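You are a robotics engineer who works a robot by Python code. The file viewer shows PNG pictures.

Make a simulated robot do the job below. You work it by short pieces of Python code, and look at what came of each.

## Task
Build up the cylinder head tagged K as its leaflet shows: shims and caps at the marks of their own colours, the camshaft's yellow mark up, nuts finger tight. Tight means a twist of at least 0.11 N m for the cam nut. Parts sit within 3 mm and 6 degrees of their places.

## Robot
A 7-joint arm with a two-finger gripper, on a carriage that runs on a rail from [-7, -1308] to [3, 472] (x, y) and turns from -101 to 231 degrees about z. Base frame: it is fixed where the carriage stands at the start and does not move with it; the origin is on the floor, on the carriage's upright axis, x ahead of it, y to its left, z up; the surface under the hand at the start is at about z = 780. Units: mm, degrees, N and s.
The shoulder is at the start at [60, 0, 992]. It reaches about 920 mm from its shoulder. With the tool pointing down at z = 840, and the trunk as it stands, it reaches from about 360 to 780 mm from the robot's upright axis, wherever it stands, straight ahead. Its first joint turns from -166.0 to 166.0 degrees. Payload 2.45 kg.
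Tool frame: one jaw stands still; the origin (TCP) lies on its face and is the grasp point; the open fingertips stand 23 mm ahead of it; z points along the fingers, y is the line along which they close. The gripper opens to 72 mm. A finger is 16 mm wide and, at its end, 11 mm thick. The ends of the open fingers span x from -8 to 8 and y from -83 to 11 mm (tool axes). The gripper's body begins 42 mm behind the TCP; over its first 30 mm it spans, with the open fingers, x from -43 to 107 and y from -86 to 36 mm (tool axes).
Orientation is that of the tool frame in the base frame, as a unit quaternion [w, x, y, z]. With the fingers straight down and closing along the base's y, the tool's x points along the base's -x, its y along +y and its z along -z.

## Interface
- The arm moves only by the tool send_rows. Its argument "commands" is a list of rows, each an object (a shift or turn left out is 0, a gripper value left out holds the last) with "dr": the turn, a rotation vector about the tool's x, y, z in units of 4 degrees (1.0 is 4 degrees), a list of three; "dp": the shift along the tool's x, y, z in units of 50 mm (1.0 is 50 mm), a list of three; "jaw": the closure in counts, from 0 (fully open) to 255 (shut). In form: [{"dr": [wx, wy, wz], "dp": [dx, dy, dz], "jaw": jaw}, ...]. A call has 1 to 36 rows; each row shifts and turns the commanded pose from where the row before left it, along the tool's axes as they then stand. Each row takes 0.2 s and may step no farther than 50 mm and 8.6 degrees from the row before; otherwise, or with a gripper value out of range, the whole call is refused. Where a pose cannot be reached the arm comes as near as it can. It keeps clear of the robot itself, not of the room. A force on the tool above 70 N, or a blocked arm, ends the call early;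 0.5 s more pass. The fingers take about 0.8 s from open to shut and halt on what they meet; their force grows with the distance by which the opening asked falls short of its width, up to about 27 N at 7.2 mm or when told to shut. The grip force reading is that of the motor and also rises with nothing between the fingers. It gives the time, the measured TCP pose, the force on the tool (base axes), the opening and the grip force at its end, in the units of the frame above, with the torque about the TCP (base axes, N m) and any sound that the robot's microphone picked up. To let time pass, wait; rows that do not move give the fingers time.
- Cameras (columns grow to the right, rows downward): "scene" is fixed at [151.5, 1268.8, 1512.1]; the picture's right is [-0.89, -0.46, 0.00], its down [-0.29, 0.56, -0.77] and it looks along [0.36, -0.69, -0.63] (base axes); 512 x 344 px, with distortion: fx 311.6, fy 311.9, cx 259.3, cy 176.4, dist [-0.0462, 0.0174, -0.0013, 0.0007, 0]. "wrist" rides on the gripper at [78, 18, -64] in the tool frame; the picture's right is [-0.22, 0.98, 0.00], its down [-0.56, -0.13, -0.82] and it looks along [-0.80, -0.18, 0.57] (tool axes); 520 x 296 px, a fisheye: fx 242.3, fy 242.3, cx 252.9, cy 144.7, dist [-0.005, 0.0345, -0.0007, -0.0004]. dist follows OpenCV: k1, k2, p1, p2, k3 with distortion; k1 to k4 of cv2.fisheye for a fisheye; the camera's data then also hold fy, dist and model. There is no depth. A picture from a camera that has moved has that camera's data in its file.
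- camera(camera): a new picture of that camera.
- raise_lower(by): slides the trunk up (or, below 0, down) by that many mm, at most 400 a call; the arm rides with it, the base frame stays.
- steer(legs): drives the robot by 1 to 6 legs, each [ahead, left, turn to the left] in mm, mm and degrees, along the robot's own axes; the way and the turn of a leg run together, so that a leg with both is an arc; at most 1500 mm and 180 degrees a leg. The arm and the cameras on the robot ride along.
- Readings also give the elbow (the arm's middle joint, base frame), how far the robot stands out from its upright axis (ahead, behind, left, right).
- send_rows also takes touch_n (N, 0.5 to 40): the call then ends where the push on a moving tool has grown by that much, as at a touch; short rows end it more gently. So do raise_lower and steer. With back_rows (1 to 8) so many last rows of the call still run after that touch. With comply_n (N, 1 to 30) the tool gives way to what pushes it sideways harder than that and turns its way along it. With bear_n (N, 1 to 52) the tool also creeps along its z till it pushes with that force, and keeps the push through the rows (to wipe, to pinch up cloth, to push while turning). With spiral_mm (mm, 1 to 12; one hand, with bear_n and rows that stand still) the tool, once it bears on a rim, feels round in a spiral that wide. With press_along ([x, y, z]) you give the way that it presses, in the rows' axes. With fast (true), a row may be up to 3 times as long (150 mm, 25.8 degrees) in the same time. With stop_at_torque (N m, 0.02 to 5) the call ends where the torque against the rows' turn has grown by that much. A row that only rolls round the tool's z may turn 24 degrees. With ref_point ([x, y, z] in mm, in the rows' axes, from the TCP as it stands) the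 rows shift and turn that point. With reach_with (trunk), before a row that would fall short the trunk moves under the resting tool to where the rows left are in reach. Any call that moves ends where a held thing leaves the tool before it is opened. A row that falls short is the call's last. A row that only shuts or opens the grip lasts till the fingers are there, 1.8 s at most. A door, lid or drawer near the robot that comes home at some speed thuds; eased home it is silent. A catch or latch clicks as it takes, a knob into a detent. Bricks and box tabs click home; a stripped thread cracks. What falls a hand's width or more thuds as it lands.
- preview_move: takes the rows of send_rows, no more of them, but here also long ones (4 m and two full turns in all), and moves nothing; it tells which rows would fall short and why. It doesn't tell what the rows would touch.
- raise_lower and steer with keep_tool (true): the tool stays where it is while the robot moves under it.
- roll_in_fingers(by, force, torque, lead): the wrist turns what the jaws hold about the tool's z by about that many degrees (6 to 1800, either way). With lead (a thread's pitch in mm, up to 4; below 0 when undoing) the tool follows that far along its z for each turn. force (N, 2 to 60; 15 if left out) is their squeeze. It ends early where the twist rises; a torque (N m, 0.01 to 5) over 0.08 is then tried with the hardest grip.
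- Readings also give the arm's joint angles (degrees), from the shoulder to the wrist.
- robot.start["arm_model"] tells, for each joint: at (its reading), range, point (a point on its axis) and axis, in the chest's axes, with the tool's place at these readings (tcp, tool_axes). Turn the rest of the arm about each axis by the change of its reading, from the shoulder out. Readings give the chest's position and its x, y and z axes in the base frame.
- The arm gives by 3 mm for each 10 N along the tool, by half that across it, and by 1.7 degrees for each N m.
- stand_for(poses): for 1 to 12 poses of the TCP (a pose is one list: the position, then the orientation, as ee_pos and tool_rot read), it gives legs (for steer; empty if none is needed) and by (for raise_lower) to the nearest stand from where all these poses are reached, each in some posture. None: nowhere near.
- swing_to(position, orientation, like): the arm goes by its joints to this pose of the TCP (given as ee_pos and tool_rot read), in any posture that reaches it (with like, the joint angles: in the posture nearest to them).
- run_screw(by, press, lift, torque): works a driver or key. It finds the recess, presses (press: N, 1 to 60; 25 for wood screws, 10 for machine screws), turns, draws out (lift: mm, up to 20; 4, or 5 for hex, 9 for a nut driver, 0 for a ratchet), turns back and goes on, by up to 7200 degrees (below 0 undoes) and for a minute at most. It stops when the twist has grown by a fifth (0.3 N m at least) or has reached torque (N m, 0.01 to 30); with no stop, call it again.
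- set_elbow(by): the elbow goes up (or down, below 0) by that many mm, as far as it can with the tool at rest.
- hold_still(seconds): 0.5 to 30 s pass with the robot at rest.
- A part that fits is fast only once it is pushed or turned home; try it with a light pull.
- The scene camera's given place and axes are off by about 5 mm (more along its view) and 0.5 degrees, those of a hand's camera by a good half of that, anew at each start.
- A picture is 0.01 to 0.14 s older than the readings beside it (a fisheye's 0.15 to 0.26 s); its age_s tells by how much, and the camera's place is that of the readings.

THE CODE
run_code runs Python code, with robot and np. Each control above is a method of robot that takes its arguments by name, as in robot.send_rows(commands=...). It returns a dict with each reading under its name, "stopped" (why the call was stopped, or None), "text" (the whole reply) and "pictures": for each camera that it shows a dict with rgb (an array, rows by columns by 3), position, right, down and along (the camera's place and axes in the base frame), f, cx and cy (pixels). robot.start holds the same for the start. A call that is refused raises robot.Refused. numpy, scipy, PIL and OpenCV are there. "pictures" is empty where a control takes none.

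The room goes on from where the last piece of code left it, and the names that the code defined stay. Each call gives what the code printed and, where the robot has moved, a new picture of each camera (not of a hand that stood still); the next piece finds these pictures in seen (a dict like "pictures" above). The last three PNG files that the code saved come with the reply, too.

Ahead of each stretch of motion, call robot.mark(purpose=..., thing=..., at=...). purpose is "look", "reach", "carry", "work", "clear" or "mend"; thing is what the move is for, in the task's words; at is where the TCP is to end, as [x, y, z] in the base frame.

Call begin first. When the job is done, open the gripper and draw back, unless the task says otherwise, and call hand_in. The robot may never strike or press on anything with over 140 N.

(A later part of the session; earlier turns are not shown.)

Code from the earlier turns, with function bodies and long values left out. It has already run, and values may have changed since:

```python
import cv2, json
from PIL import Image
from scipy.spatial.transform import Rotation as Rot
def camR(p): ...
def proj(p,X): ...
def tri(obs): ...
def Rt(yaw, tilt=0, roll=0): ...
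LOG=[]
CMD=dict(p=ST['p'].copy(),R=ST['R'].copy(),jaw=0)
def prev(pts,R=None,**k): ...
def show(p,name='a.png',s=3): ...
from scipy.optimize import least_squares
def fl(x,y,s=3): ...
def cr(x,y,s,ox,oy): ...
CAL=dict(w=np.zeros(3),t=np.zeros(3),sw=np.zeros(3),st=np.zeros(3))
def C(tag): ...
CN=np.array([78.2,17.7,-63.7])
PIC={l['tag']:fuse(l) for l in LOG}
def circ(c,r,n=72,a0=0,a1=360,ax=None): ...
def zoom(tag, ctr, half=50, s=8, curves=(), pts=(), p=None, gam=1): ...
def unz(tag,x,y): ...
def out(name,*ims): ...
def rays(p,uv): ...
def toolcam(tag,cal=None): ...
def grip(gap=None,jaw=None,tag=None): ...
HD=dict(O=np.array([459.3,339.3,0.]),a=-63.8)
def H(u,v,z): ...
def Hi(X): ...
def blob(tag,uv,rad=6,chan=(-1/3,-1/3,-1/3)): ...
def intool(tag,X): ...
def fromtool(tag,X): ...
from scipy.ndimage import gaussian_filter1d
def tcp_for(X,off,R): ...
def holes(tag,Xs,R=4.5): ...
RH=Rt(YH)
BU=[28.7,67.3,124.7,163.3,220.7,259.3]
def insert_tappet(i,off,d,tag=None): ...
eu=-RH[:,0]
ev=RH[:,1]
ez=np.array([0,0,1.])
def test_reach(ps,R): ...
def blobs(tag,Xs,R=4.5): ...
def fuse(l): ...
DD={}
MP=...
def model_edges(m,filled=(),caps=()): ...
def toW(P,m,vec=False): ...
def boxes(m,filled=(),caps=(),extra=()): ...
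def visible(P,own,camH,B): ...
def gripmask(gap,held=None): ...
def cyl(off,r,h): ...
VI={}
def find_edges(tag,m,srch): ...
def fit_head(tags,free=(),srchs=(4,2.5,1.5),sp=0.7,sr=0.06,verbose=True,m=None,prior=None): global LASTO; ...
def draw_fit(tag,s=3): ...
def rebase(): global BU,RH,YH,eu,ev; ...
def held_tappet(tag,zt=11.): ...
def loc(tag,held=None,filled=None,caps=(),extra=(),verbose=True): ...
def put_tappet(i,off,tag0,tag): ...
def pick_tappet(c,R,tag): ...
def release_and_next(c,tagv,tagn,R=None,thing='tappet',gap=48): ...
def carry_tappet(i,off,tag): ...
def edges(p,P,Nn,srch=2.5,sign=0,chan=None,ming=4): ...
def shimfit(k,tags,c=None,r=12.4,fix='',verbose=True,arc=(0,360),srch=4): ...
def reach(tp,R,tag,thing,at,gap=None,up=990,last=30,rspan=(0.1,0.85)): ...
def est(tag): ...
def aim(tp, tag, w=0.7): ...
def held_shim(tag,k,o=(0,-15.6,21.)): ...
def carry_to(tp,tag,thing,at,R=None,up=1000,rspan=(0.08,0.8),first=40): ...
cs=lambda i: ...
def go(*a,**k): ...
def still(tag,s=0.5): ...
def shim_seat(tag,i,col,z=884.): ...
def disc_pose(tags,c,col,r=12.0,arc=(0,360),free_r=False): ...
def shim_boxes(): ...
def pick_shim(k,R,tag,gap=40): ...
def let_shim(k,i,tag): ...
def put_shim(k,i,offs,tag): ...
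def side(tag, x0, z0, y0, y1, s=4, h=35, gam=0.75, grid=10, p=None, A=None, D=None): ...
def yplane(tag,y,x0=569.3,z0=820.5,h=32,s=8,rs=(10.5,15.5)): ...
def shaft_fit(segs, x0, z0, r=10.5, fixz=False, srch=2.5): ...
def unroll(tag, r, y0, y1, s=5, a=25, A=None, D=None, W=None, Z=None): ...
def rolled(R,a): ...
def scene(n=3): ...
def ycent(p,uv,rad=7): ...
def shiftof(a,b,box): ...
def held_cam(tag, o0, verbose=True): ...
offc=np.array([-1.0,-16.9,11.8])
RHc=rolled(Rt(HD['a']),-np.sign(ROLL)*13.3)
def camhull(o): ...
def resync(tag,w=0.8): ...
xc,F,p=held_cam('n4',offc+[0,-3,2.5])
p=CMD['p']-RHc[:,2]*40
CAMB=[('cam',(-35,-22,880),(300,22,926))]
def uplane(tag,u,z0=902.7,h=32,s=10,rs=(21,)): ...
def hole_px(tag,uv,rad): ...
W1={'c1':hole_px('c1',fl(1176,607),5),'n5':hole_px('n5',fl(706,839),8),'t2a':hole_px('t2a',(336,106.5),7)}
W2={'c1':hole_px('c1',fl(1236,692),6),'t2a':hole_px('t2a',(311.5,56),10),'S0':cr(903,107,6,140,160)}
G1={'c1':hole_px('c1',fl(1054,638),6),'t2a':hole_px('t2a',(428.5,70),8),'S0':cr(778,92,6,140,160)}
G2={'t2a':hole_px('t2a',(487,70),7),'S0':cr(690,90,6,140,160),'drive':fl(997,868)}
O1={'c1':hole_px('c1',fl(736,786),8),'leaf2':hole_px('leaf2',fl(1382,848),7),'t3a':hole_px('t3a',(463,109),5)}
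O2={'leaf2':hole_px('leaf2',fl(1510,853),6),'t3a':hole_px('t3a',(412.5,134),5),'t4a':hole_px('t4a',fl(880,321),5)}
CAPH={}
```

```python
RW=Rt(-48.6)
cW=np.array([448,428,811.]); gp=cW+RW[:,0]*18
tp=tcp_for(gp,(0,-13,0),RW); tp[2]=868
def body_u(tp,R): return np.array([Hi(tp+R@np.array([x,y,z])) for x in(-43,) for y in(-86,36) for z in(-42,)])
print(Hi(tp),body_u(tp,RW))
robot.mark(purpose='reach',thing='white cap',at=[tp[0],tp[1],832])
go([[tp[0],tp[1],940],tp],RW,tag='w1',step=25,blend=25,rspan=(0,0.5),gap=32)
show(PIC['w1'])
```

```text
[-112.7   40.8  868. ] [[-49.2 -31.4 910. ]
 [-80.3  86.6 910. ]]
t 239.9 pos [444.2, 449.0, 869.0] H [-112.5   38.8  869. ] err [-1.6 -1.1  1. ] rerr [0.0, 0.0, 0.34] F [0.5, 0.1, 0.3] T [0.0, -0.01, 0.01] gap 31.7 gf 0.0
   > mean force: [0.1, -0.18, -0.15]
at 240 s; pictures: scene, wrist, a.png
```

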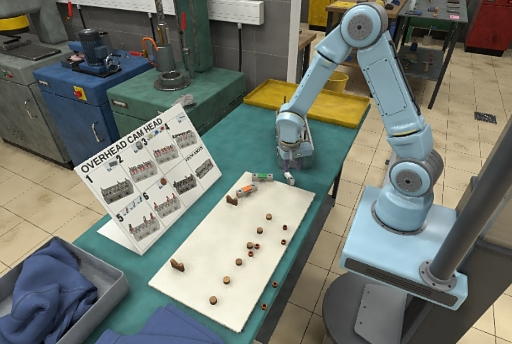

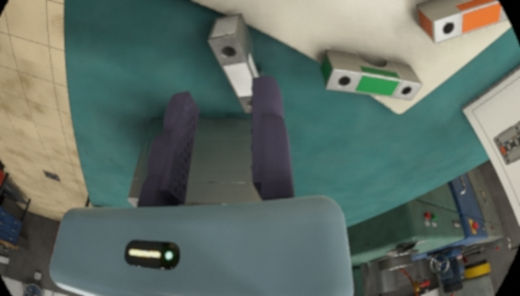

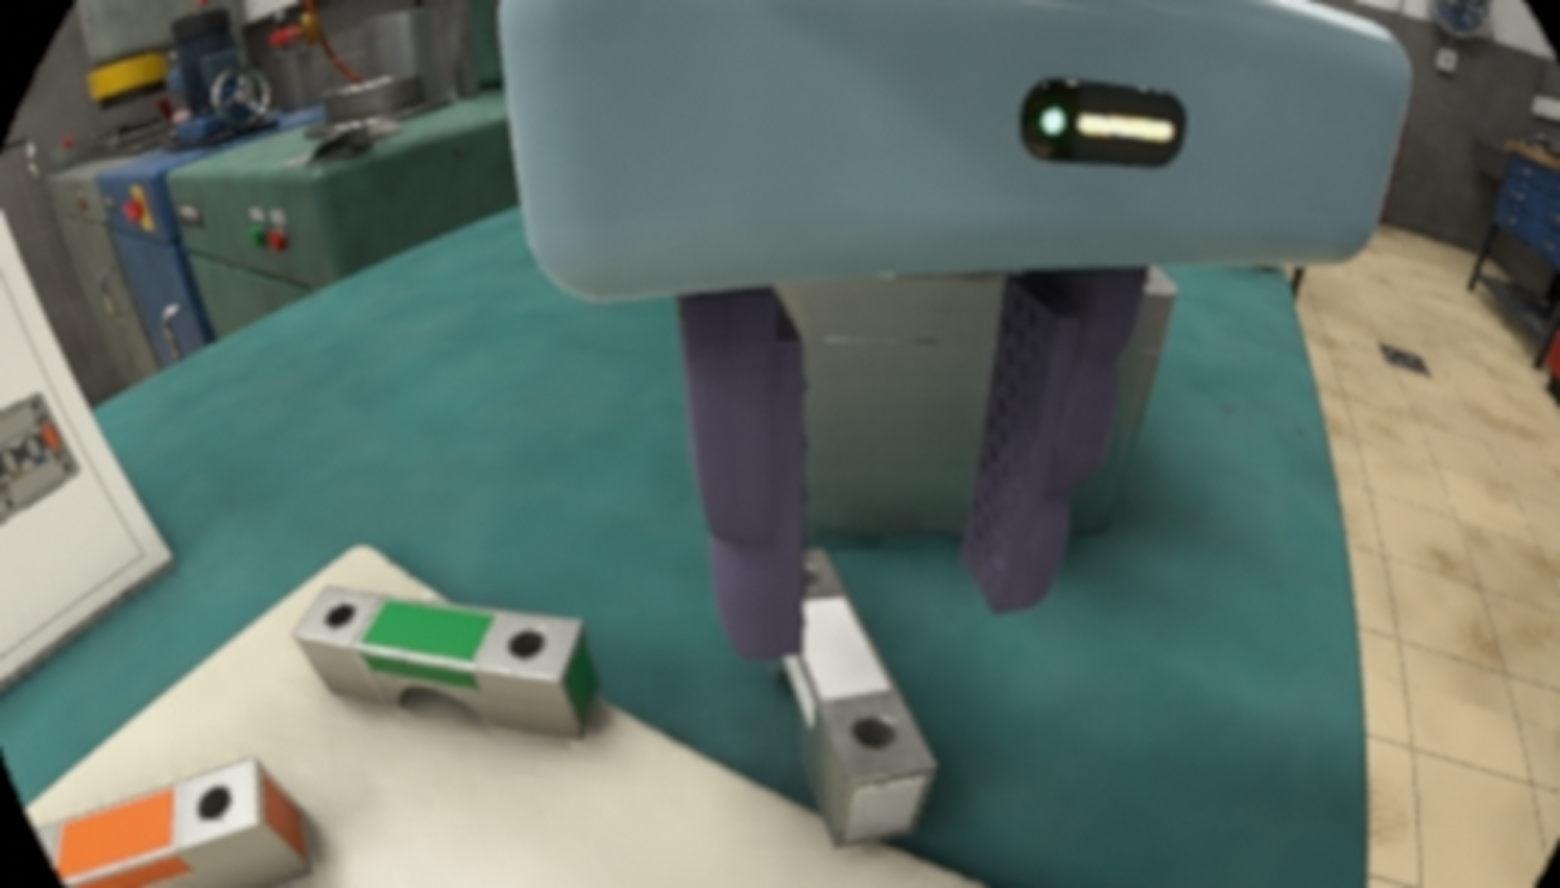

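```python
CD=dict(L=38.,W=9.,Hh=22.,hs=26.7,hr=3.9,pl=15.,pw=8.)
def capR(x): return Rot.from_euler('ZYX',[x[3],-x[4],x[5]],degrees=True).as_matrix()   # heading, pitch (up along +axis), roll
def cap_edges(d):
    E=[]; L,W,Hh=d['L'],d['W'],d['Hh']
    def Ln(a,b,n,faces):
        a=np.array(a,float);b=np.array(b,float); P=a+((np.arange(n)+.5)/n)[:,None]*(b-a); E.append((P,np.tile((b-a)/np.linalg.norm(b-a),(n,1)),faces))
    for s in(-1,1):
        for e in (-1,1):
            Ln((e*18,s*W,0),(e*(L-1),s*W,0),7,[(0,0,1),(0,s,0)])
            Ln((e*L,s*W,-2),(e*L,s*W,-Hh+2),5,[(e,0,0),(0,s,0)] )
            Ln((e*16,s*W,-Hh),(e*(L-1),s*W,-Hh),5,[(0,s,0)])
        Ln((s*L,-W+1.5,0),(s*L,W-1.5,0),6,[(0,0,1),(s,0,0)])
        Ln((s*d['pl'],-6,0),(s*d['pl'],6,0),6,[(0,0,1)])
        a=np.arange(16)*2*np.pi/16; E.append((np.array([s*d['hs'],0,0])+d['hr']*np.c_[np.cos(a),np.sin(a),0*a],np.c_[-np.sin(a),np.cos(a),0*a],[(0,0,1)]))
    return E
def img_edges(p,W,T,ok,srch,mask):
    a=proj(p,W); b=proj(p,W+0.3*T)-a; n=np.c_[-b[:,1],b[:,0]]; n/=np.linalg.norm(n,axis=1)[:,None]+1e-9
    Hh,Ww=p['rgb'].shape[:2]; ok=ok&(a[:,0]>3)&(a[:,0]<Ww-4)&(a[:,1]>2)&(a[:,1]<Hh-3)
    if mask is not None: ai=np.clip(a.round().astype(int),0,[Ww-1,Hh-1]); ok&=mask[ai[:,1],ai[:,0]]==0
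    I=np.where(ok)[0]
    if not len(I): return dict(i=I,e=np.zeros((0,2)),n=np.zeros((0,2)),w=np.zeros(0))
    t=np.arange(-srch-1,srch+1.01,0.125); uv=(a[I,None]+t[None,:,None]*n[I,None]).astype(np.float32)
    v=cv2.remap((p['rgb'].astype(np.float32)/255)**2.2,uv[...,0],uv[...,1],cv2.INTER_CUBIC,borderMode=cv2.BORDER_REPLICATE)
    g=np.linalg.norm(gaussian_filter1d(v,3,axis=1,order=1,mode='nearest')*8,axis=2); g[:,:8]=0;g[:,-8:]=0; j=g.argmax(1); ar=np.arange(len(I)); rel=g[ar,j]/(np.linalg.norm(v[ar,j],axis=1)+0.02)
    good=(j>8)&(j<len(t)-9)&(rel>0.06)
    return dict(i=I[good],e=uv[ar,j][good],n=n[I][good],w=np.clip(rel[good]/0.2,0,1))
def cap_pts(x,d,cpos):
    R=capR(x); E=cap_edges(d); P=np.vstack([e[0] for e in E]); T=np.vstack([e[1] for e in E]); c=R.T@(cpos-x[:3])
    ok=np.concatenate([np.any([((c-e[0])@np.array(f,float))/np.linalg.norm(c-e[0],axis=1)>0.12 for f in e[2]],axis=0) for e in E])
    return x[:3]+P@R.T,T@R.T,ok
def fit_cap(cams,x0,sig=(5,5,3,5,5,3),free=(),srchs=(5,3,1.5),verbose=True):
    # cams: list of (camera dict, mask)
    x0=np.array(x0,float); y=np.r_[x0,[CD[f] for f in free]]; y0=y.copy(); sg=np.r_[sig,[1.5]*len(free)]
    dd=lambda y:{**CD,**dict(zip(free,y[6:]))}
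    for srch in srchs:
        O=[img_edges(p,*cap_pts(y[:6],dd(y),p['position']),srch,mk) for p,mk in cams]
        def f(y): return np.concatenate([((o['e']-proj(p,cap_pts(y[:6],dd(y),p['position'])[0][o['i']]))*o['n']).sum(1) for (p,mk),o in zip(cams,O)])
        w0=np.concatenate([o['w'] for o in O])
        for it in range(6):
            r=f(y); J=np.array([(f(y+1e-3*np.eye(len(y))[k])-r)/1e-3 for k in range(len(y))]).T
            w=w0/(1+(r/max(0.4,srch*0.5*0.7**it))**2)/0.6**2; Hh=J.T@(J*w[:,None])+np.diag(1/sg**2); y=y-np.linalg.solve(Hh,J.T@(w*r)+(y-y0)/sg**2)
    if verbose: print('cap',y.round(2).tolist(),'sd',np.sqrt(np.diag(np.linalg.inv(Hh))).round(2).tolist(),'n',len(r),'med %.2f'%np.median(np.abs(r)))
    return y
def gm(tag,held=None): return gripmask([l for l in LOG if l['tag']==tag][-1]['gap'],held)
def cap_show(tag,y,half=(60,50),s=6,p=None,d=None):
    p=p or C(tag); P,T,ok=cap_pts(y[:6],d or CD,p['position']); return zoom(tag,y[:3],half,s,[P[ok]],p=p,gam=.8)
G=fit_cap([(C('w1'),gm('w1')),(C('t2a'),gm('t2a')),(C('s0a'),gm('s0a'))],[531.3,474.2,810.5,23.9,0,0],sig=(5,5,1.5,5,.3,.3),free=('L','W','Hh','hs','hr','pl'))
CD.update(dict(zip(('L','W','Hh','hs','hr','pl'),G[6:])))
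Wc=fit_cap([(C('w1'),gm('w1')),(C('n5'),gm('n5'))],[448,428,809,131.4,8,0],sig=(5,5,4,5,4,4))
out('a.png',cap_show('w1',G),cap_show('w1',Wc,(45,65)))
```

```text
cap [532.46, 473.22, 809.4, 24.8, 0.14, -0.01, 38.04, 9.15, 24.46, 27.08, 4.34, 16.21] sd [0.26, 0.12, 0.22, 0.22, 0.23, 0.27, 0.15, 0.11, 0.34, 0.16, 0.09, 0.17] n 224 med 0.44
cap [450.07, 425.51, 809.15, 132.66, 8.52, -6.04] sd [0.19, 0.36, 0.64, 0.23, 0.33, 1.03] n 86 med 0.31
at 240 s; pictures: a.png
```

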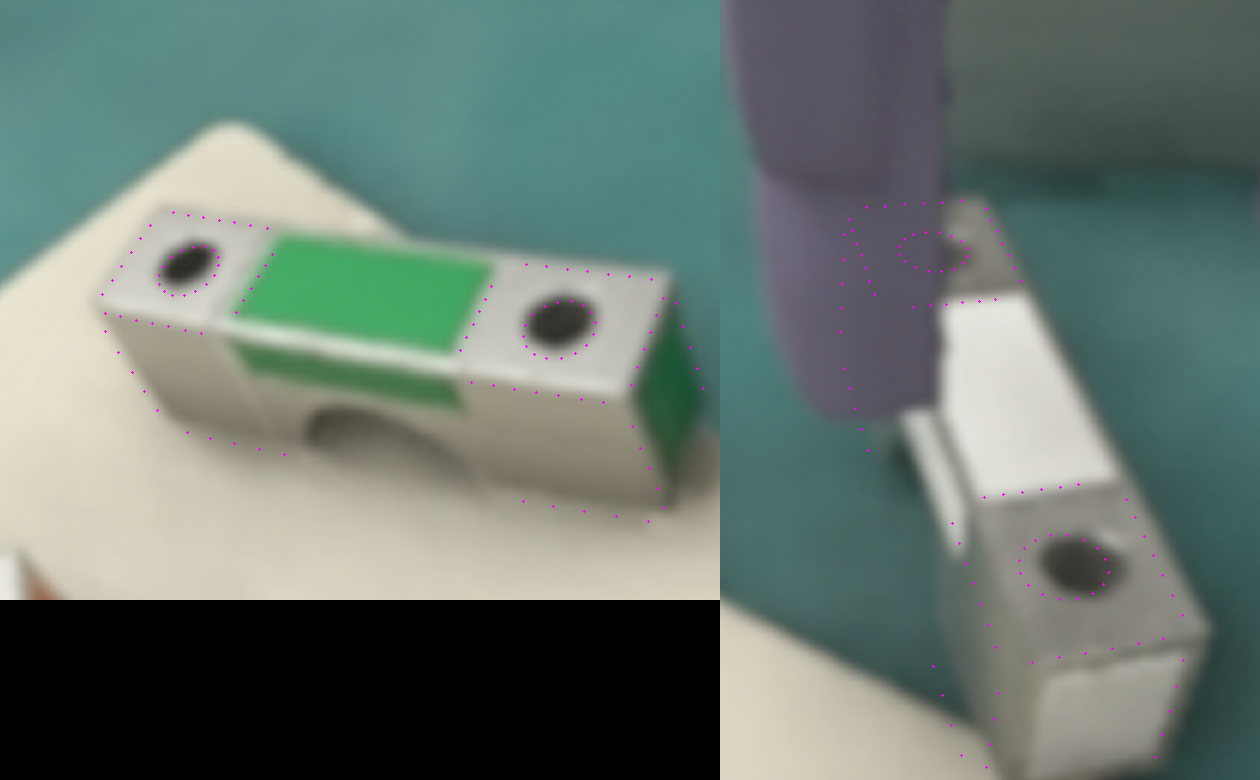

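```python
CD.update(L=38,W=9,Hh=22.5,hs=27,hr=4.0,pl=16)
U=lambda x,y:unz('w1',x-720,y)
obs=[('w1',U(1212,632),(38,9,0)),('w1',U(1028,667),(38,-9,0)),('w1',U(1082,566),(27,0,0)),('w1',U(985,198),(-38,9,0)),('w1',U(983,499),(16,-8,0)),('w1',U(1119,480),(16,8,0)),('w1',U(1025,293),(-16,8,0)),
     ('w1',fl(838,843),(38,-9,-22.5)),('w1',fl(914,830),(38,9,-22.5)),('n5',W1['n5'],(-27,0,0)),('n5',fl(719,808),(-38,9,0)),('n5',fl(671,823),(-38,-9,0))]
f=lambda y:np.concatenate([proj(C(t),y[:3]+capR(y)@np.array(P,float))-uv for t,uv,P in obs])
s=least_squares(f,Wc); print(s.x.round(2),s.fun.reshape(-1,2).round(1).tolist())
Wc=fit_cap([(C('w1'),gm('w1')),(C('n5'),gm('n5'))],s.x,sig=(1,1,1,1,1,1.5),srchs=(1.5,1.2))
R_=capR(Wc); print([ (Wc[:3]+R_@np.array([a*38,b*9,-22.5])).round(1).tolist() for a in(-1,1) for b in(-1,1)])
out('a.png',cap_show('w1',Wc,(45,65)),cap_show('n5',Wc,(45,65)))
```

```text
[449.4 423.6 807.3 134.6   7.6  -6.5] [[0.2, 0.5], [-0.8, 0.2], [-0.4, 0.1], [0.7, -0.2], [1.3, -0.4], [-0.1, 0.4], [-0.1, -0.9], [1.0, -1.6], [-0.7, 0.0], [-0.9, 0.7], [-0.4, 1.6], [0.5, 0.4]]
cap [449.55, 424.33, 808.04, 134.41, 7.7, -6.19] sd [0.14, 0.3, 0.5, 0.2, 0.32, 0.67] n 93 med 0.27
[[482.0, 407.4, 781.7], [469.1, 395.1, 779.8], [429.3, 461.2, 791.9], [416.3, 448.9, 790.0]]
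at 240 s; pictures: a.png
```

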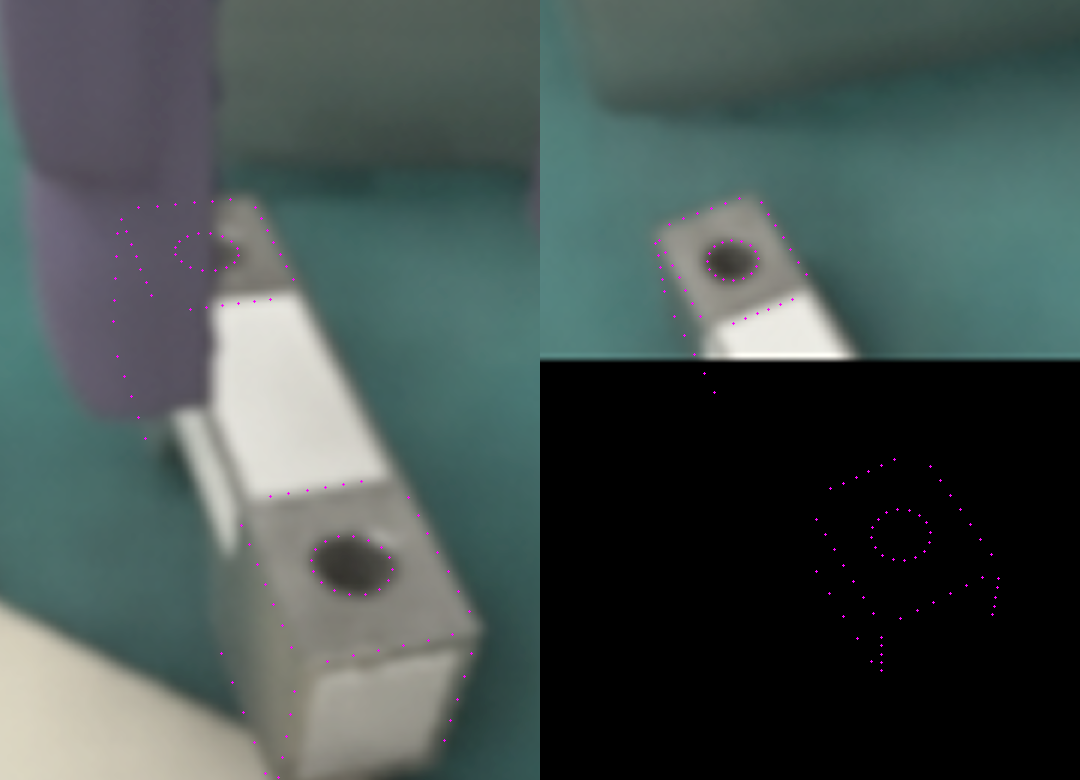

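```python
def cap_tool(x,flip=False):
    R=capR(x); ax=R[:,0]*(-1 if flip else 1); z=-R[:,2]; return np.c_[ax,np.cross(z,ax),z]
def body_clear(tp,R):
    # least distance from the hand's box to the disc and to the head's near wall
    g=np.array([[x,y,z] for x in np.linspace(-43,107,16) for y in np.linspace(-86,36,25) for z in np.linspace(-42,-72,7)]+[[x,y,z] for x in np.linspace(-48,48,9) for y in np.linspace(-86,48,15) for z in np.linspace(-72,-150,9)])
    P=np.array([Hi(q) for q in tp+g@R.T]); du=np.maximum(-35.5-P[:,0],0); dr=np.maximum(np.hypot(P[:,1],P[:,2]-902.7)-22,0)
    d1=np.hypot(du,dr).min(); d2=np.linalg.norm(np.c_[np.maximum(-16-P[:,0],0),np.maximum(np.abs(P[:,1])-65,0),np.maximum(P[:,2]-865,0)],axis=1).min(); return round(d1,1),round(d2,1)
for pit in (7.7,4,0):
  for gx in (15,20):
    x=Wc.copy(); x[4]=pit; R=cap_tool(x); g=Wc[:3]+capR(Wc)[:,0]*gx; tp=tcp_for(g,(0,-11.5,18),R); print(pit,gx,tp,body_clear(tp,R),body_clear(tp+[0,0,25],R),body_clear(tp-R[:,2]*25,R))
```

```text
7.7 15 [447.7 439.8 829. ] (np.float64(0.0), np.float64(12.9)) (np.float64(0.0), np.float64(21.2)) (np.float64(0.0), np.float64(18.3))
7.7 20 [444.3 443.3 829.7] (np.float64(0.0), np.float64(17.6)) (np.float64(0.0), np.float64(25.0)) (np.float64(0.0), np.float64(21.9))
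4 15 [446.9 440.6 829.1] (np.float64(0.0), np.float64(16.7)) (np.float64(0.0), np.float64(25.4)) (np.float64(0.0), np.float64(23.6))
4 20 [443.4 444.2 829.8] (np.float64(0.0), np.float64(21.5)) (np.float64(1.0), np.float64(29.3)) (np.float64(0.9), np.float64(27.3))
0 15 [445.9 441.6 829.2] (np.float64(0.9), np.float64(20.6)) (np.float64(3.0), np.float64(29.9)) (np.float64(3.3), np.float64(29.3))
0 20 [442.5 445.1 829.9] (np.float64(5.6), np.float64(25.3)) (np.float64(7.4), np.float64(33.8)) (np.float64(8.0), np.float64(33.1))
at 240 s; pictures: none, as the robot has not moved
```

```python
x=Wc.copy(); x[4]=0; RW=cap_tool(x); g=Wc[:3]+capR(Wc)[:,0]*25
tp=tcp_for(g,(0,-12,14.5),RW); print(tp,body_clear(tp,RW),body_clear(tp-RW[:,2]*25,RW))
resync('w1',0.6)
robot.mark(purpose='reach',thing='white cap',at=tp.tolist())
go([tp-RW[:,2]*24+RW[:,1]*1.5,tp],RW,tag='w2',step=10,blend=8,rspan=(0,0.45))
W2_=fit_cap([(C('w2'),gm('w2'))],Wc,sig=(1.5,1.5,0.8,1,0.7,1),srchs=(3,1.5))
print(intool('w2',W2_[:3]+capR(W2_)[:,0]*25), np.degrees(Rot.from_matrix(PIC['w2']['Rtool'].T@cap_tool(W2_)).as_rotvec()))
out('a.png',cap_show('w2',W2_,(65,75)))
```

```text
[439.6 449.3 827.1] (np.float64(10.6), np.float64(30.2)) (np.float64(11.5), np.float64(35.4))
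t 242.2 pos [440.8, 450.5, 826.6] H [-115.3   36.5  826.6] err [ 1.2  1.2 -0.5] rerr [0.28, 0.0, -0.14] F [-0.1, -0.3, -0.1] T [0.01, -0.02, 0.0] gap 31.7 gf 0.1
   > mean force: [0.16, -0.11, -0.06]
cap [450.48, 424.42, 807.68, 134.4, 7.56, -6.1] sd [0.27, 0.45, 0.45, 0.24, 0.39, 0.58] n 56 med 0.30
[ -0.8 -12.7  14.2] [0.3 7.3 0.7]
at 242 s; pictures: scene, wrist, a.png
```

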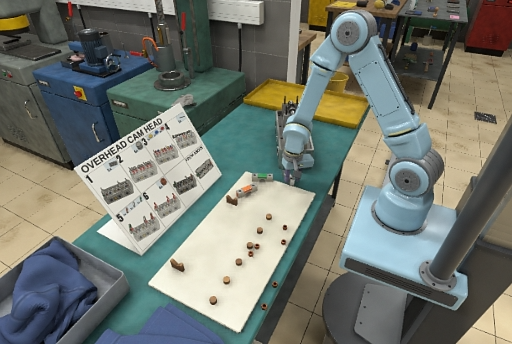

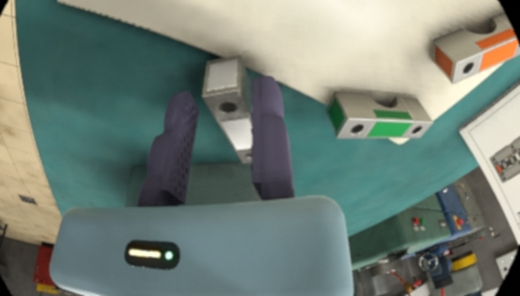

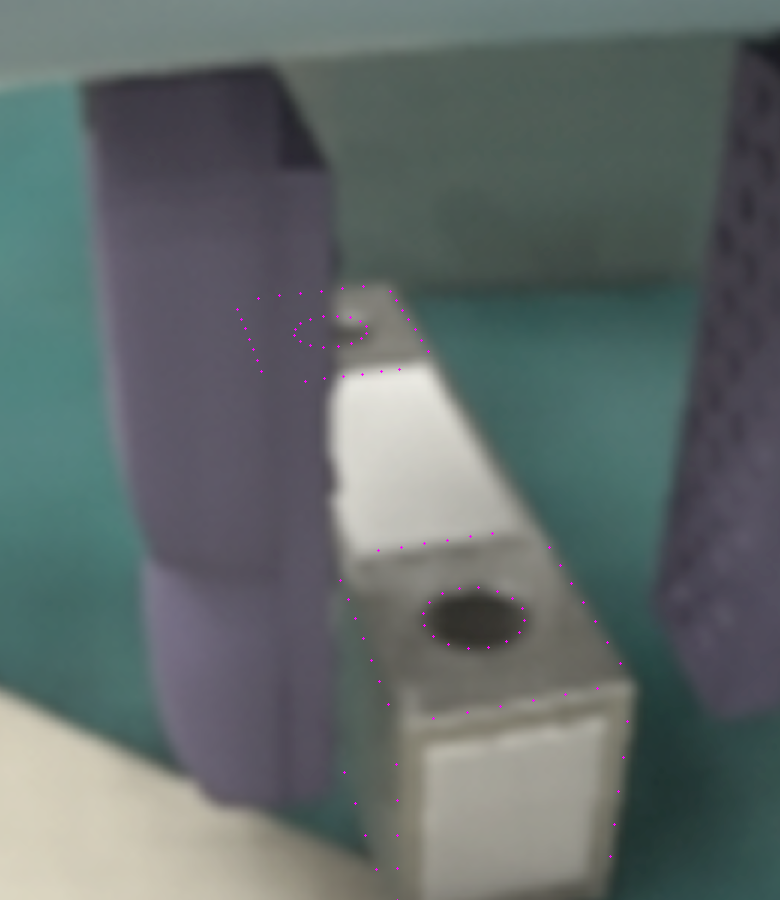

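```python
go([CMD['p']-RW[:,1]*1.8],RW,nmin=1,gap=23,bias=0)
grip(jaw=255)
robot.mark(purpose='carry',thing='white cap',at=H(182,-25,939).tolist())
go([CMD['p']+[0,0,15],CMD['p']-eu*8+[0,0,95]],RW,tag='w3',step=25,blend=10)
def tool_to_x(c,Rc):
    e=Rot.from_matrix(Rc).as_euler('ZYX',degrees=True); return np.r_[c,e[0],-e[1],e[2]]
FL=np.diag([1.,-1,-1])
def upcam(tag):
    # the wrist camera in a frame that rides with the tool but has z up
    p=toolcam(tag); q=dict(p); q['position']=FL@p['position']; q['right'],q['down'],q['along']=(FL@camR(p)).T; return q
def held_cap(tag,x0,sig=(1.5,1,0.8,0.7,1.5,0.5)):
    p=upcam(tag); y=fit_cap([(p,gm(tag))],x0,sig=sig,srchs=(3,1.5)); return y,FL@y[:3],FL@capR(y)   # top centre and axes in the tool frame
c0=intool('w2',W2_[:3]); x0=np.r_[FL@c0,0,7.3,0]; x0[1]=9.7; print(x0)
yh,oc,Rc=held_cap('w3',x0)
out('a.png',zoom('w3',(230,115),(50,65),7,[cap_pts(yh,CD,upcam('w3')['position'])[0][cap_pts(yh,CD,upcam('w3')['position'])[2]]],p=upcam('w3'),gam=.8))
```

```text
t 243.0 pos [438.7, 449.8, 826.7] H [-115.6   34.3  826.7] err [-0.1  1.3 -0. ] rerr [0.28, 0.0, -0.14] F [0.4, -0.2, -0.1] T [-0.02, 0.04, 0.01] gap 22.4 gf 0.0
t 243.8 pos [438.7, 449.7, 826.7] H [-115.6   34.2  826.7] err [-0.1  1.2 -0. ] rerr [0.28, 0.0, -0.14] F [-0.2, -1.4, -0.3] T [-0.01, -0.01, 0.0] gap 17.7 gf 26.9
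   > mean force: [0.03, 0.16, 0.02]
t 245.9 pos [434.7, 455.5, 922.2] H [-122.5   33.3  922.2] err [-0.4 -0.1  0.5] rerr [0.28, 0.0, -0.14] F [0.2, 0.1, -0.3] T [-0.01, 0.01, -0.03] gap 17.7 gf 26.7
   > mean force: [-0.27, -0.27, -0.88]
[-25.6   9.7 -17.4   0.    7.3   0. ]
cap [-26.24, 8.87, -17.64, 0.35, 7.83, 0.26] sd [0.82, 0.26, 0.62, 0.35, 0.75, 0.45] n 28 med 0.24
at 246 s; pictures: scene, wrist, a.png
```

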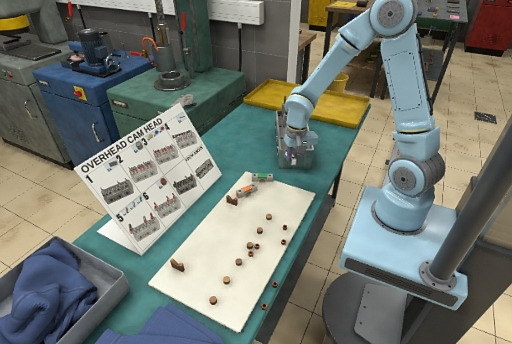

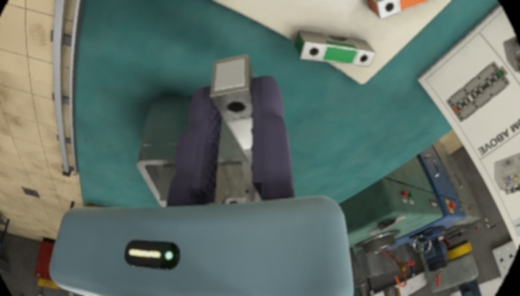

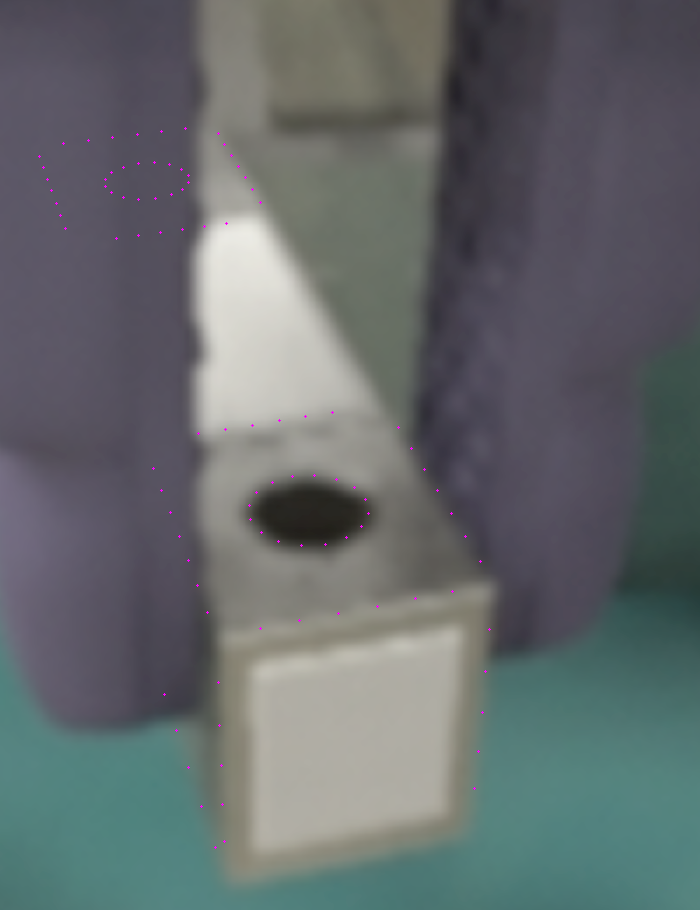

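```python
_ce=cap_edges
def cap_edges(d):
    E=_ce(d); L,W,Hh=d['L'],d['W'],d['Hh']
    def Ln(a,b,n,faces):
        a=np.array(a,float);b=np.array(b,float); P=a+((np.arange(n)+.5)/n)[:,None]*(b-a); E.append((P,np.tile((b-a)/np.linalg.norm(b-a),(n,1)),faces))
    for s in(-1,1):
        Ln((s*L,-W+1.5,-Hh),(s*L,W-1.5,-Hh),8,[(s,0,0)])
        Ln((-16,s*W,0),(16,s*W,0),8,[(0,0,1)])
    return E
def finemask():
    m=np.zeros((296,520),np.uint8); cv2.fillPoly(m,[np.array([[249.5,70],[300,70],[300,296],[249.5,296]]).astype(np.int32)],1); m[190:]=1; return m
FM=finemask()
p=upcam('w3'); x0[0]=-26; x0[2]=-17.5
for sy in (2,0.2):
    y=fit_cap([(p,FM)],x0,sig=(2,sy,2,0.5,1.5,0.5),free=('Hh','hr','pl','W'),srchs=(3,1.5))
P,T,ok=cap_pts(y[:6],{**CD,**dict(zip(('Hh','hr','pl','W'),y[6:]))},p['position'])
out('a.png',zoom('w3',(230,115),(50,65),7,[P[ok]],p=p,gam=.8))
# studs from the views over the head
def stud_fit(u,v,tags,z0=908,z1=930):
    x=np.array([u,v,3.0])
    for it in range(3):
        obs=[]
        for t in tags:
            p=C(t); A=H(x[0],x[1],0); d=p['position']-A; d[2]=0; L=np.linalg.norm(d); d/=L; w=np.cross(d,ez); mk=VI[t]['mask']
            for s in(-1,1):
                n=s*w*np.sqrt(1-(x[2]/L)**2)+d*x[2]/L; P=A+n*x[2]+np.linspace(z0,z1,10)[:,None]*ez; e,ok,g=edges(p,P,np.tile(n,(10,1)),1.5,1,ming=3)
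                ei=np.clip(e.round().astype(int),0,[519,295]); ok&=mk[ei[:,1],ei[:,0]]==0
                if ok.sum()>3: obs.append((p['position'],rays(p,e[ok]),s*w))
        def f(y):
            o=[]
            for c,d,w in obs:
                n=np.cross(d,ez); n/=np.linalg.norm(n,axis=1)[:,None]; n*=np.sign(n@w)[:,None]; o.append(n@(c-H(y[0],y[1],0))-y[2])
            return np.r_[np.concatenate(o),(y[0]-u)*0.3]
        s=least_squares(f,x,loss='soft_l1',f_scale=0.2); x=s.x
    print('stud',u,v,x.round(2).tolist(),len(s.fun),'%.2f'%np.median(np.abs(s.fun))); return x
Pn=MP['pitch']
stud_fit(0,-27,['k1b','k1c','k1a','n5']); stud_fit(0,27,['k1c','i3'])
stud_fit(2*Pn,-27,['k2b','k2c','k2a','f2','j6','k3c']); stud_fit(2*Pn,27,['k2c','f2','f4'])
stud_fit(3*Pn,-27,['k4c','k2c','f4']); print(Pn)
```

```text
cap [-27.01, 9.2, -18.59, 0.19, 7.57, -0.04, 20.71, 4.47, 15.64, 8.7] sd [1.16, 0.38, 1.09, 0.36, 0.69, 0.46, 0.58, 0.12, 0.39, 0.17] n 60 med 0.28
cap [-27.75, 9.65, -19.3, 0.0, 7.44, 0.07, 21.0, 4.54, 15.59, 8.53] sd [0.76, 0.18, 0.63, 0.35, 0.69, 0.45, 0.47, 0.11, 0.38, 0.17] n 60 med 0.23
stud 0 -27 [0.03, -27.0, 3.76] 81 0.06
stud 0 27 [0.12, 27.13, 3.81] 41 0.05
stud 191.77190123982882 -27 [191.93, -27.05, 3.76] 106 0.08
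stud 191.77190123982882 27 [191.58, 27.26, 3.74] 60 0.05
stud 287.65785185974323 -27 [287.68, -26.91, 3.79] 61 0.10
95.88595061991441
at 246 s; pictures: a.png
```

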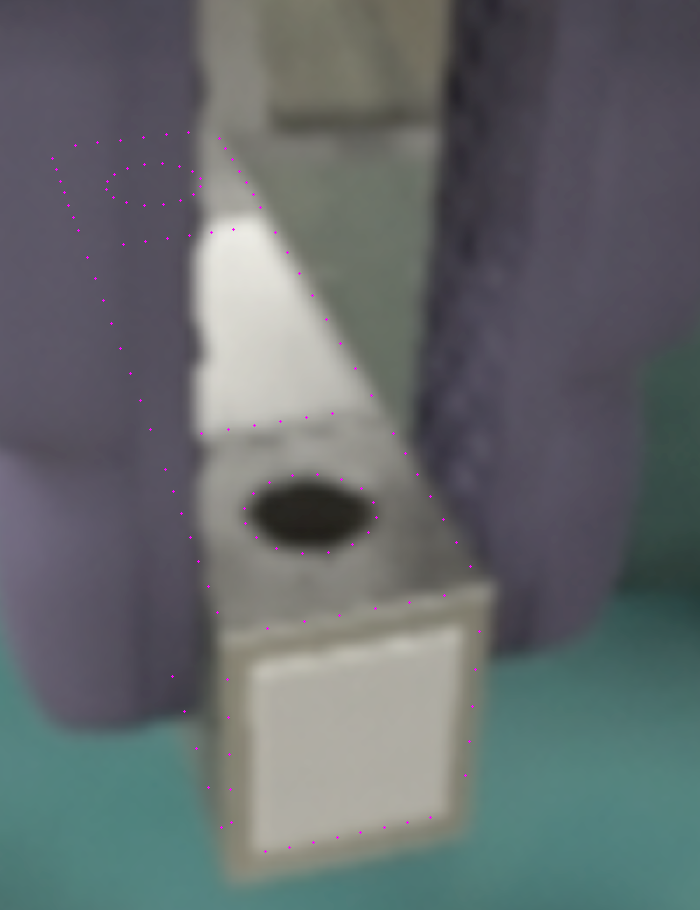

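```python
def pnp_held(tag,pts,x0,sig=(3,0.4,3,0.5,2,0.5),freeH=False):
    p=upcam(tag); x0=np.r_[x0,CD['Hh']]; sg=np.r_[sig,2 if freeH else 1e-3]
    def f(y):
        return np.r_[np.concatenate([(proj(p,y[:3]+capR(y)@(np.array(P,float)*[1,1,y[6]]))-uv)/w for uv,P,w in pts]),(y-x0)/sg]
    s=least_squares(f,x0); print(s.x.round(2).tolist(),np.sqrt(np.diag(np.linalg.inv(s.jac.T@s.jac))).round(2).tolist(),(s.fun[:2*len(pts)].reshape(-1,2)*np.array([w for *_,w in pts])[:,None]).round(1).tolist()); return s.x
U=lambda x,y:np.array(unz('w3',x,y))
hb=np.array(blob('w3',U(310,514),13))
pts=[(U(219,636),(38,-9,0),.4),(U(496,584),(38,9,0),.4),(U(226,885),(38,-9,-1),.4),(U(469,835),(38,9,-1),.4),(hb,(27,0,0),.25),(U(215,127),(-38,9,0),.7),(U(259,213),(-16,8,0),.8)]
y=pnp_held('w3',pts,np.r_[-26,9.6,-17.5,0,7.5,0],freeH=True)
```

```text
[-26.6, 9.3, -18.23, 0.2, 7.55, -0.03, 23.31] [0.59, 0.22, 0.55, 0.25, 0.39, 0.32, 0.38] [[-0.1, -0.3], [0.2, -0.4], [-0.1, -0.1], [-0.0, 0.1], [-0.0, 0.4], [-0.2, 0.2], [-0.5, -1.2]]
at 246 s; pictures: none, as the robot has not moved
```

```python
CD.update(Hh=23.5,hr=4.4)
MP.update(sv=27.,sr=3.77)
_me=model_edges; CUR={'cam':None}
def model_edges(m,filled=(),caps=()):
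    P,T,own=_me(m,filled,caps); Ps=[P];Ts=[T];os_=[own]; p=m['pitch']
    def L(a,b,o,n):
        a=np.array(a,float);b=np.array(b,float); Ps.append(a+((np.arange(n)+.5)/n)[:,None]*(b-a)); Ts.append(np.tile((b-a)/np.linalg.norm(b-a),(n,1))); os_.append(np.array([o]*n))
    for k in (0,2,3):
        u=p*k;o='tow%d'%k
        for s in(-1,1):
            L((u+m['tt'],s*m['tw'],m['zf']+5),(u+m['tt'],s*m['tw'],m['zt']-4),o,8)
            if k not in caps and CUR['cam'] is not None:
                A=np.array([u,s*m['sv'],0]); d=CUR['cam']-A; d[2]=0; Ld=np.linalg.norm(d); d/=Ld; w=np.cross(d,ez)
                for e in(-1,1):
                    n=e*w*np.sqrt(max(0,1-(m['sr']/Ld)**2))+d*m['sr']/Ld; L(A+n*m['sr']+[0,0,907],A+n*m['sr']+[0,0,932],'stud',8)
            if k in caps:
                z=m['zt']+CD['Hh']; o2='cap%d'%k
                for e in(-1,1): L((u+e*9,s*18,z),(u+e*9,s*36,z),o2,5)
                L((u-7,s*38,z),(u+7,s*38,z),o2,5)
    for k in range(3): L((p*(k+.5)-30,-m['dw'],m['zd']),(p*(k+.5)+30,-m['dw'],m['zd']),'deck%d'%k,8)
    return np.vstack(Ps),np.vstack(Ts),np.concatenate(os_)
_bx=boxes
def boxes(m,filled=(),caps=(),extra=()):
    B=[b for b in _bx(m,filled,caps,extra) if b[0]!='cap']
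    for k in caps:
        u=m['pitch']*k; B.append(('cap%d'%k,(u-9,-38,m['zt']),(u+9,38,m['zt']+CD['Hh'])))
        for s in(-1,1): B.append(('nut',(u-7.5,s*27-7.5,m['zt']+CD['Hh']),(u+7.5,s*27+7.5,945)))
    return B
CAMB=[('cam',(-35,-12,890),(300,12,914)),('cam',(-35,-22,880),(-21,22,925)),('cam',(-16,-16,886),(-10,16,919)),('cam',(10,-16,886),(16,16,919))]+[('cam',(u-7,-21,884),(u+7,21,924)) for u in BU]
CAPS=[]
def loc(tag,held=None,filled=None,caps=None,extra=None,verbose=True,srchs=(4,2.5,1.5)):
    g=[l for l in LOG if l['tag']==tag][-1]['gap']; CUR['cam']=Hi(C(tag)['position'])
    VI[tag]=dict(mask=gripmask(g,held),filled=tuple(range(6)),caps=tuple(CAPS if caps is None else caps),extra=CAMB if extra is None else extra)
    fit_head([tag],sp=1.0,sr=0.08,verbose=verbose,srchs=srchs); return est(tag)
def fromtool(tag,X):
    p=PIC[tag]; d=DD.get(tag,np.zeros(6)); R=Rot.from_rotvec(np.radians(d[3:])).as_matrix()@p['Rtool']; c=CN+CAL['t']
    return p['tcp']+p['Rtool']@c+d[:3]+(np.asarray(X)-c)@R.T
def cap_hull(oc,Rc): return [np.array([oc+Rc@np.array([a*38,b*9,-c*CD['Hh']]) for a in(-1,1) for b in(-1,1) for c in(0,1)])]
RCAP=capR([0,0,0,HD['a']-90,0,0])
def cap_target(k,zbot,oc,Rc):
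    R=RCAP@Rc.T; return H(MP['pitch']*k,0,zbot+CD['Hh'])-R@oc,R
def cap_err(tag,k,oc,Rc):
    o=[Hi(fromtool(tag,oc+Rc@np.array([s*27,0,-CD['Hh']])))-[MP['pitch']*k,-s*27,0] for s in(1,-1)]; print('holes off (near, far)',o[0],o[1]); return o
oc,Rc=FL@y[:3],FL@capR(y)
tp,RK=cap_target(2,948,oc,Rc); print(Hi(tp),RK[:,2])
p=CMD['p']; pts=[[p[0],p[1],1005],[tp[0],tp[1],1005],tp]; kw=dict(step=35,blend=30,rspan=(0.1,0.85))
prev(pts,RK,**kw)
go(pts,RK,tag='w4',**kw)
loc('w4',cap_hull(oc,Rc)); cap_err('w4',2,oc,Rc)
Image.fromarray(draw_fit('w4')).save('a.png')
```

```text
[182.4 -28.7 986.1] [ 0.1  0.1 -1. ]
every row is in reach
t 250.0 pos [517.6, 154.9, 983.8] H [183.3 -27.6 983.8] err [ 1.5 -0.3 -2.3] rerr [0.18, 0.17, 0.09] F [0.3, -0.5, -0.4] T [0.0, 0.0, 0.01] gap 17.7 gf 27.1
   > mean force: [0.0, 0.11, -0.84]
w4 n 171 med 0.20 d [-2.56, 0.01, -0.66, 0.02, 0.04, -0.06] sd [0.2, 0.19, 0.21] tcp [182.4 -30.  982.9]
holes off (near, far) [ -0.1  -1.4 944.8] [ -0.   -1.4 944.6]
at 250 s; pictures: scene, wrist, a.png
```

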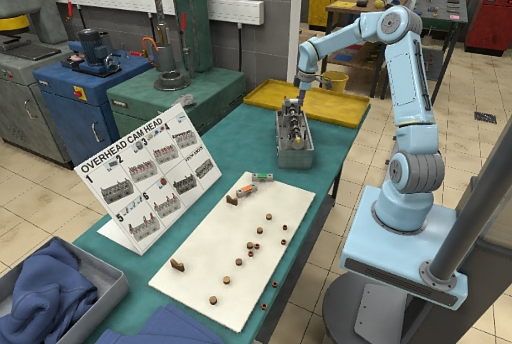

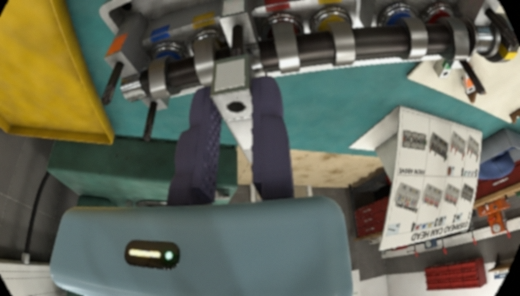

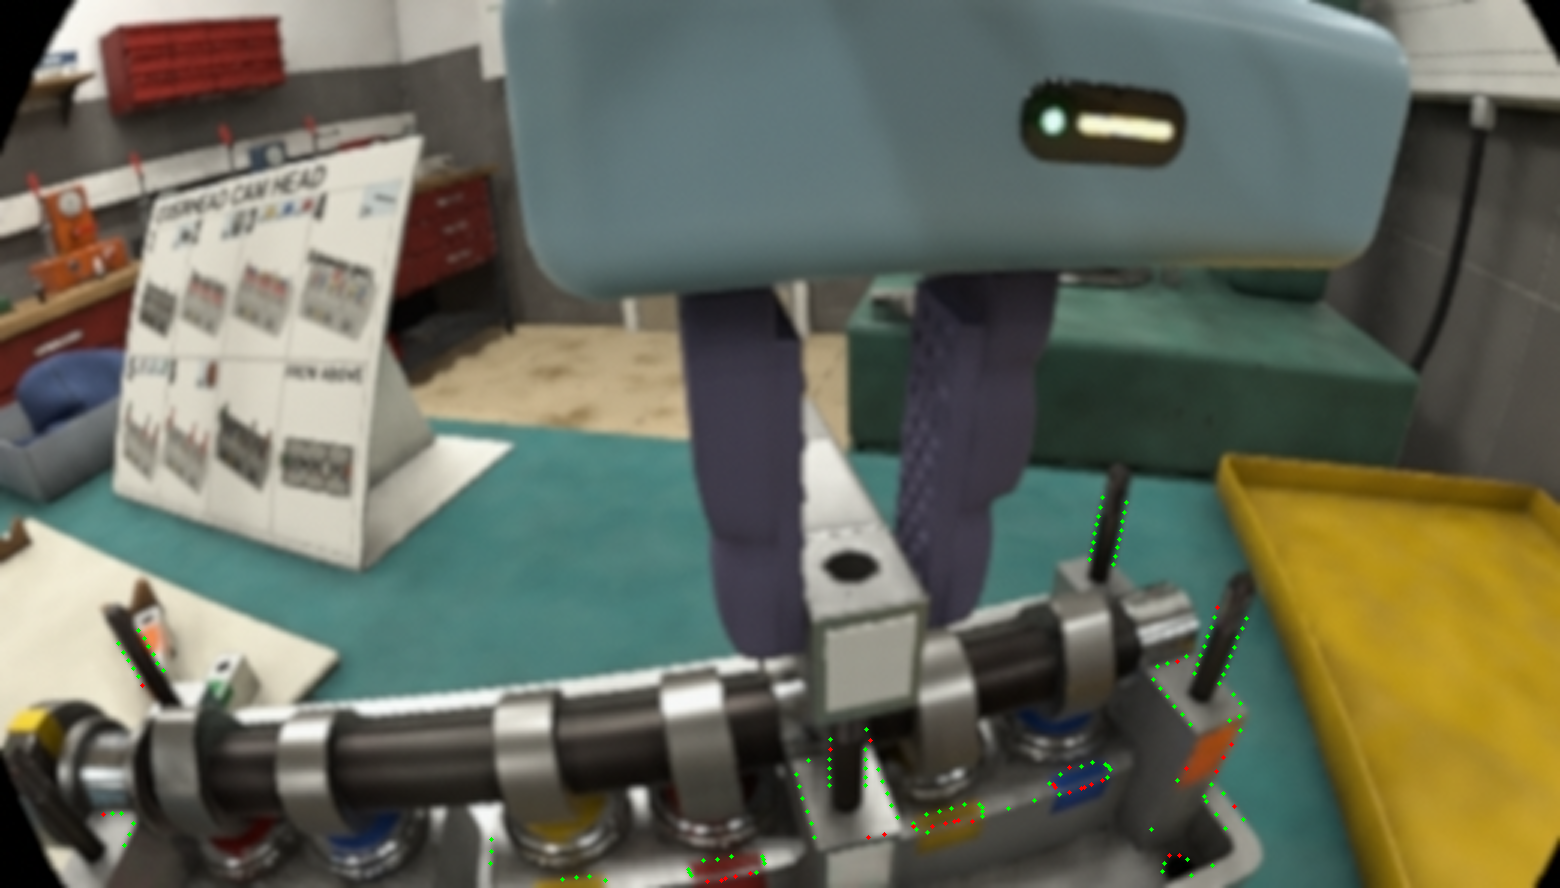

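```python
p=CMD['p']+ev*1.3
r=go([p+[0,0,-2],p+[0,0,-16]],RK,step=2.5,touch_n=3.5,blend=1,bias=0)
still('w5'); loc('w5',cap_hull(oc,Rc)); cap_err('w5',2,oc,Rc)
out('a.png',zoom('w4',(235,85),(50,75),6,gam=.8),zoom('w5',(235,85),(50,75),6,gam=.8))
```

```text
t 251.7 pos [518.0, 155.9, 978.6] H [182.6 -26.8 978.6] err [ 0.2  0.2 -0. ] rerr [0.16, 0.29, -0.05] F [0.3, 0.1, -0.5] T [0.0, -0.01, 0.0] gap 17.7 gf 27.3
   > stopped in row 6: the force on the tool changed by as much as was asked; the commanded pose now lies on the row's line, as far along as the tool got
t 252.2 pos [518.0, 155.9, 978.6] H [182.6 -26.8 978.6] err [ 0.2  0.2 -0. ] rerr [0.16, 0.29, -0.05] F [0.7, 0.1, -0.9] T [0.0, 0.04, 0.01] gap 17.7 gf 26.9
   > mean force: [-0.25, -0.25, -0.7]
w5 n 174 med 0.19 d [-1.68, -0.75, -1.49, -0.01, 0.02, -0.05] sd [0.2, 0.19, 0.21] tcp [182.5 -28.8 977.1]
holes off (near, far) [  0.   -0.2 939. ] [  0.1  -0.2 938.8]
at 252 s; pictures: scene, wrist, a.png
```

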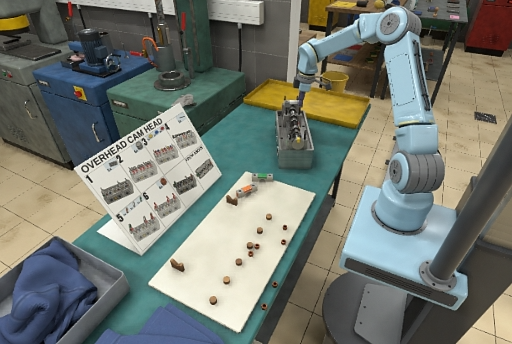

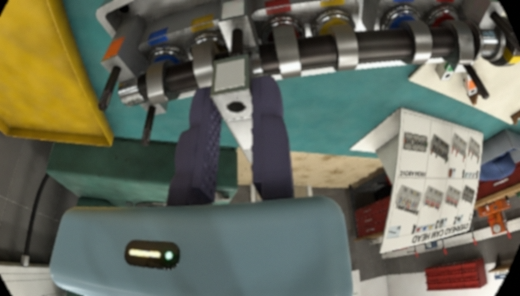

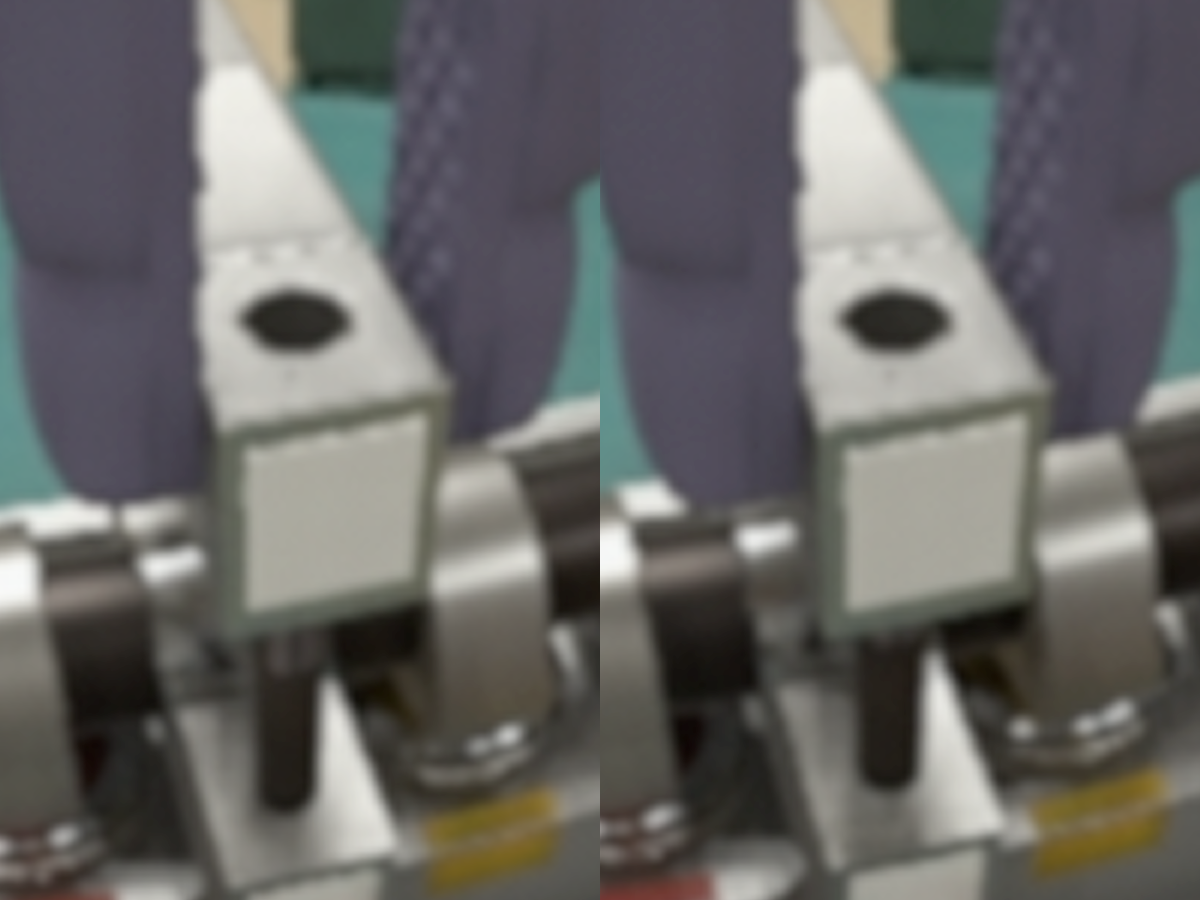

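```python
def studc(k,s,z): return circ(H(MP['pitch']*k,s*27,z),3.75,36)
ims=[]
for t,k,s in [('w5',3,-1),('k2b',2,-1),('k2b',2,1),('k1b',0,-1)]:
    ims.append(zoom(t,H(MP['pitch']*k,s*27,937),(20,28),9,[studc(k,s,940),studc(k,s,938),circ(H(MP['pitch']*k,s*27,940),2.8,24)],gam=.55))
out('a.png',*ims)
for t in ['w4','w5']:
    hb=np.array(blob(t,hb,13)); print(hb)
```

```text
[235.8 106.4]
[235.8 106.4]
at 252 s; pictures: a.png
```

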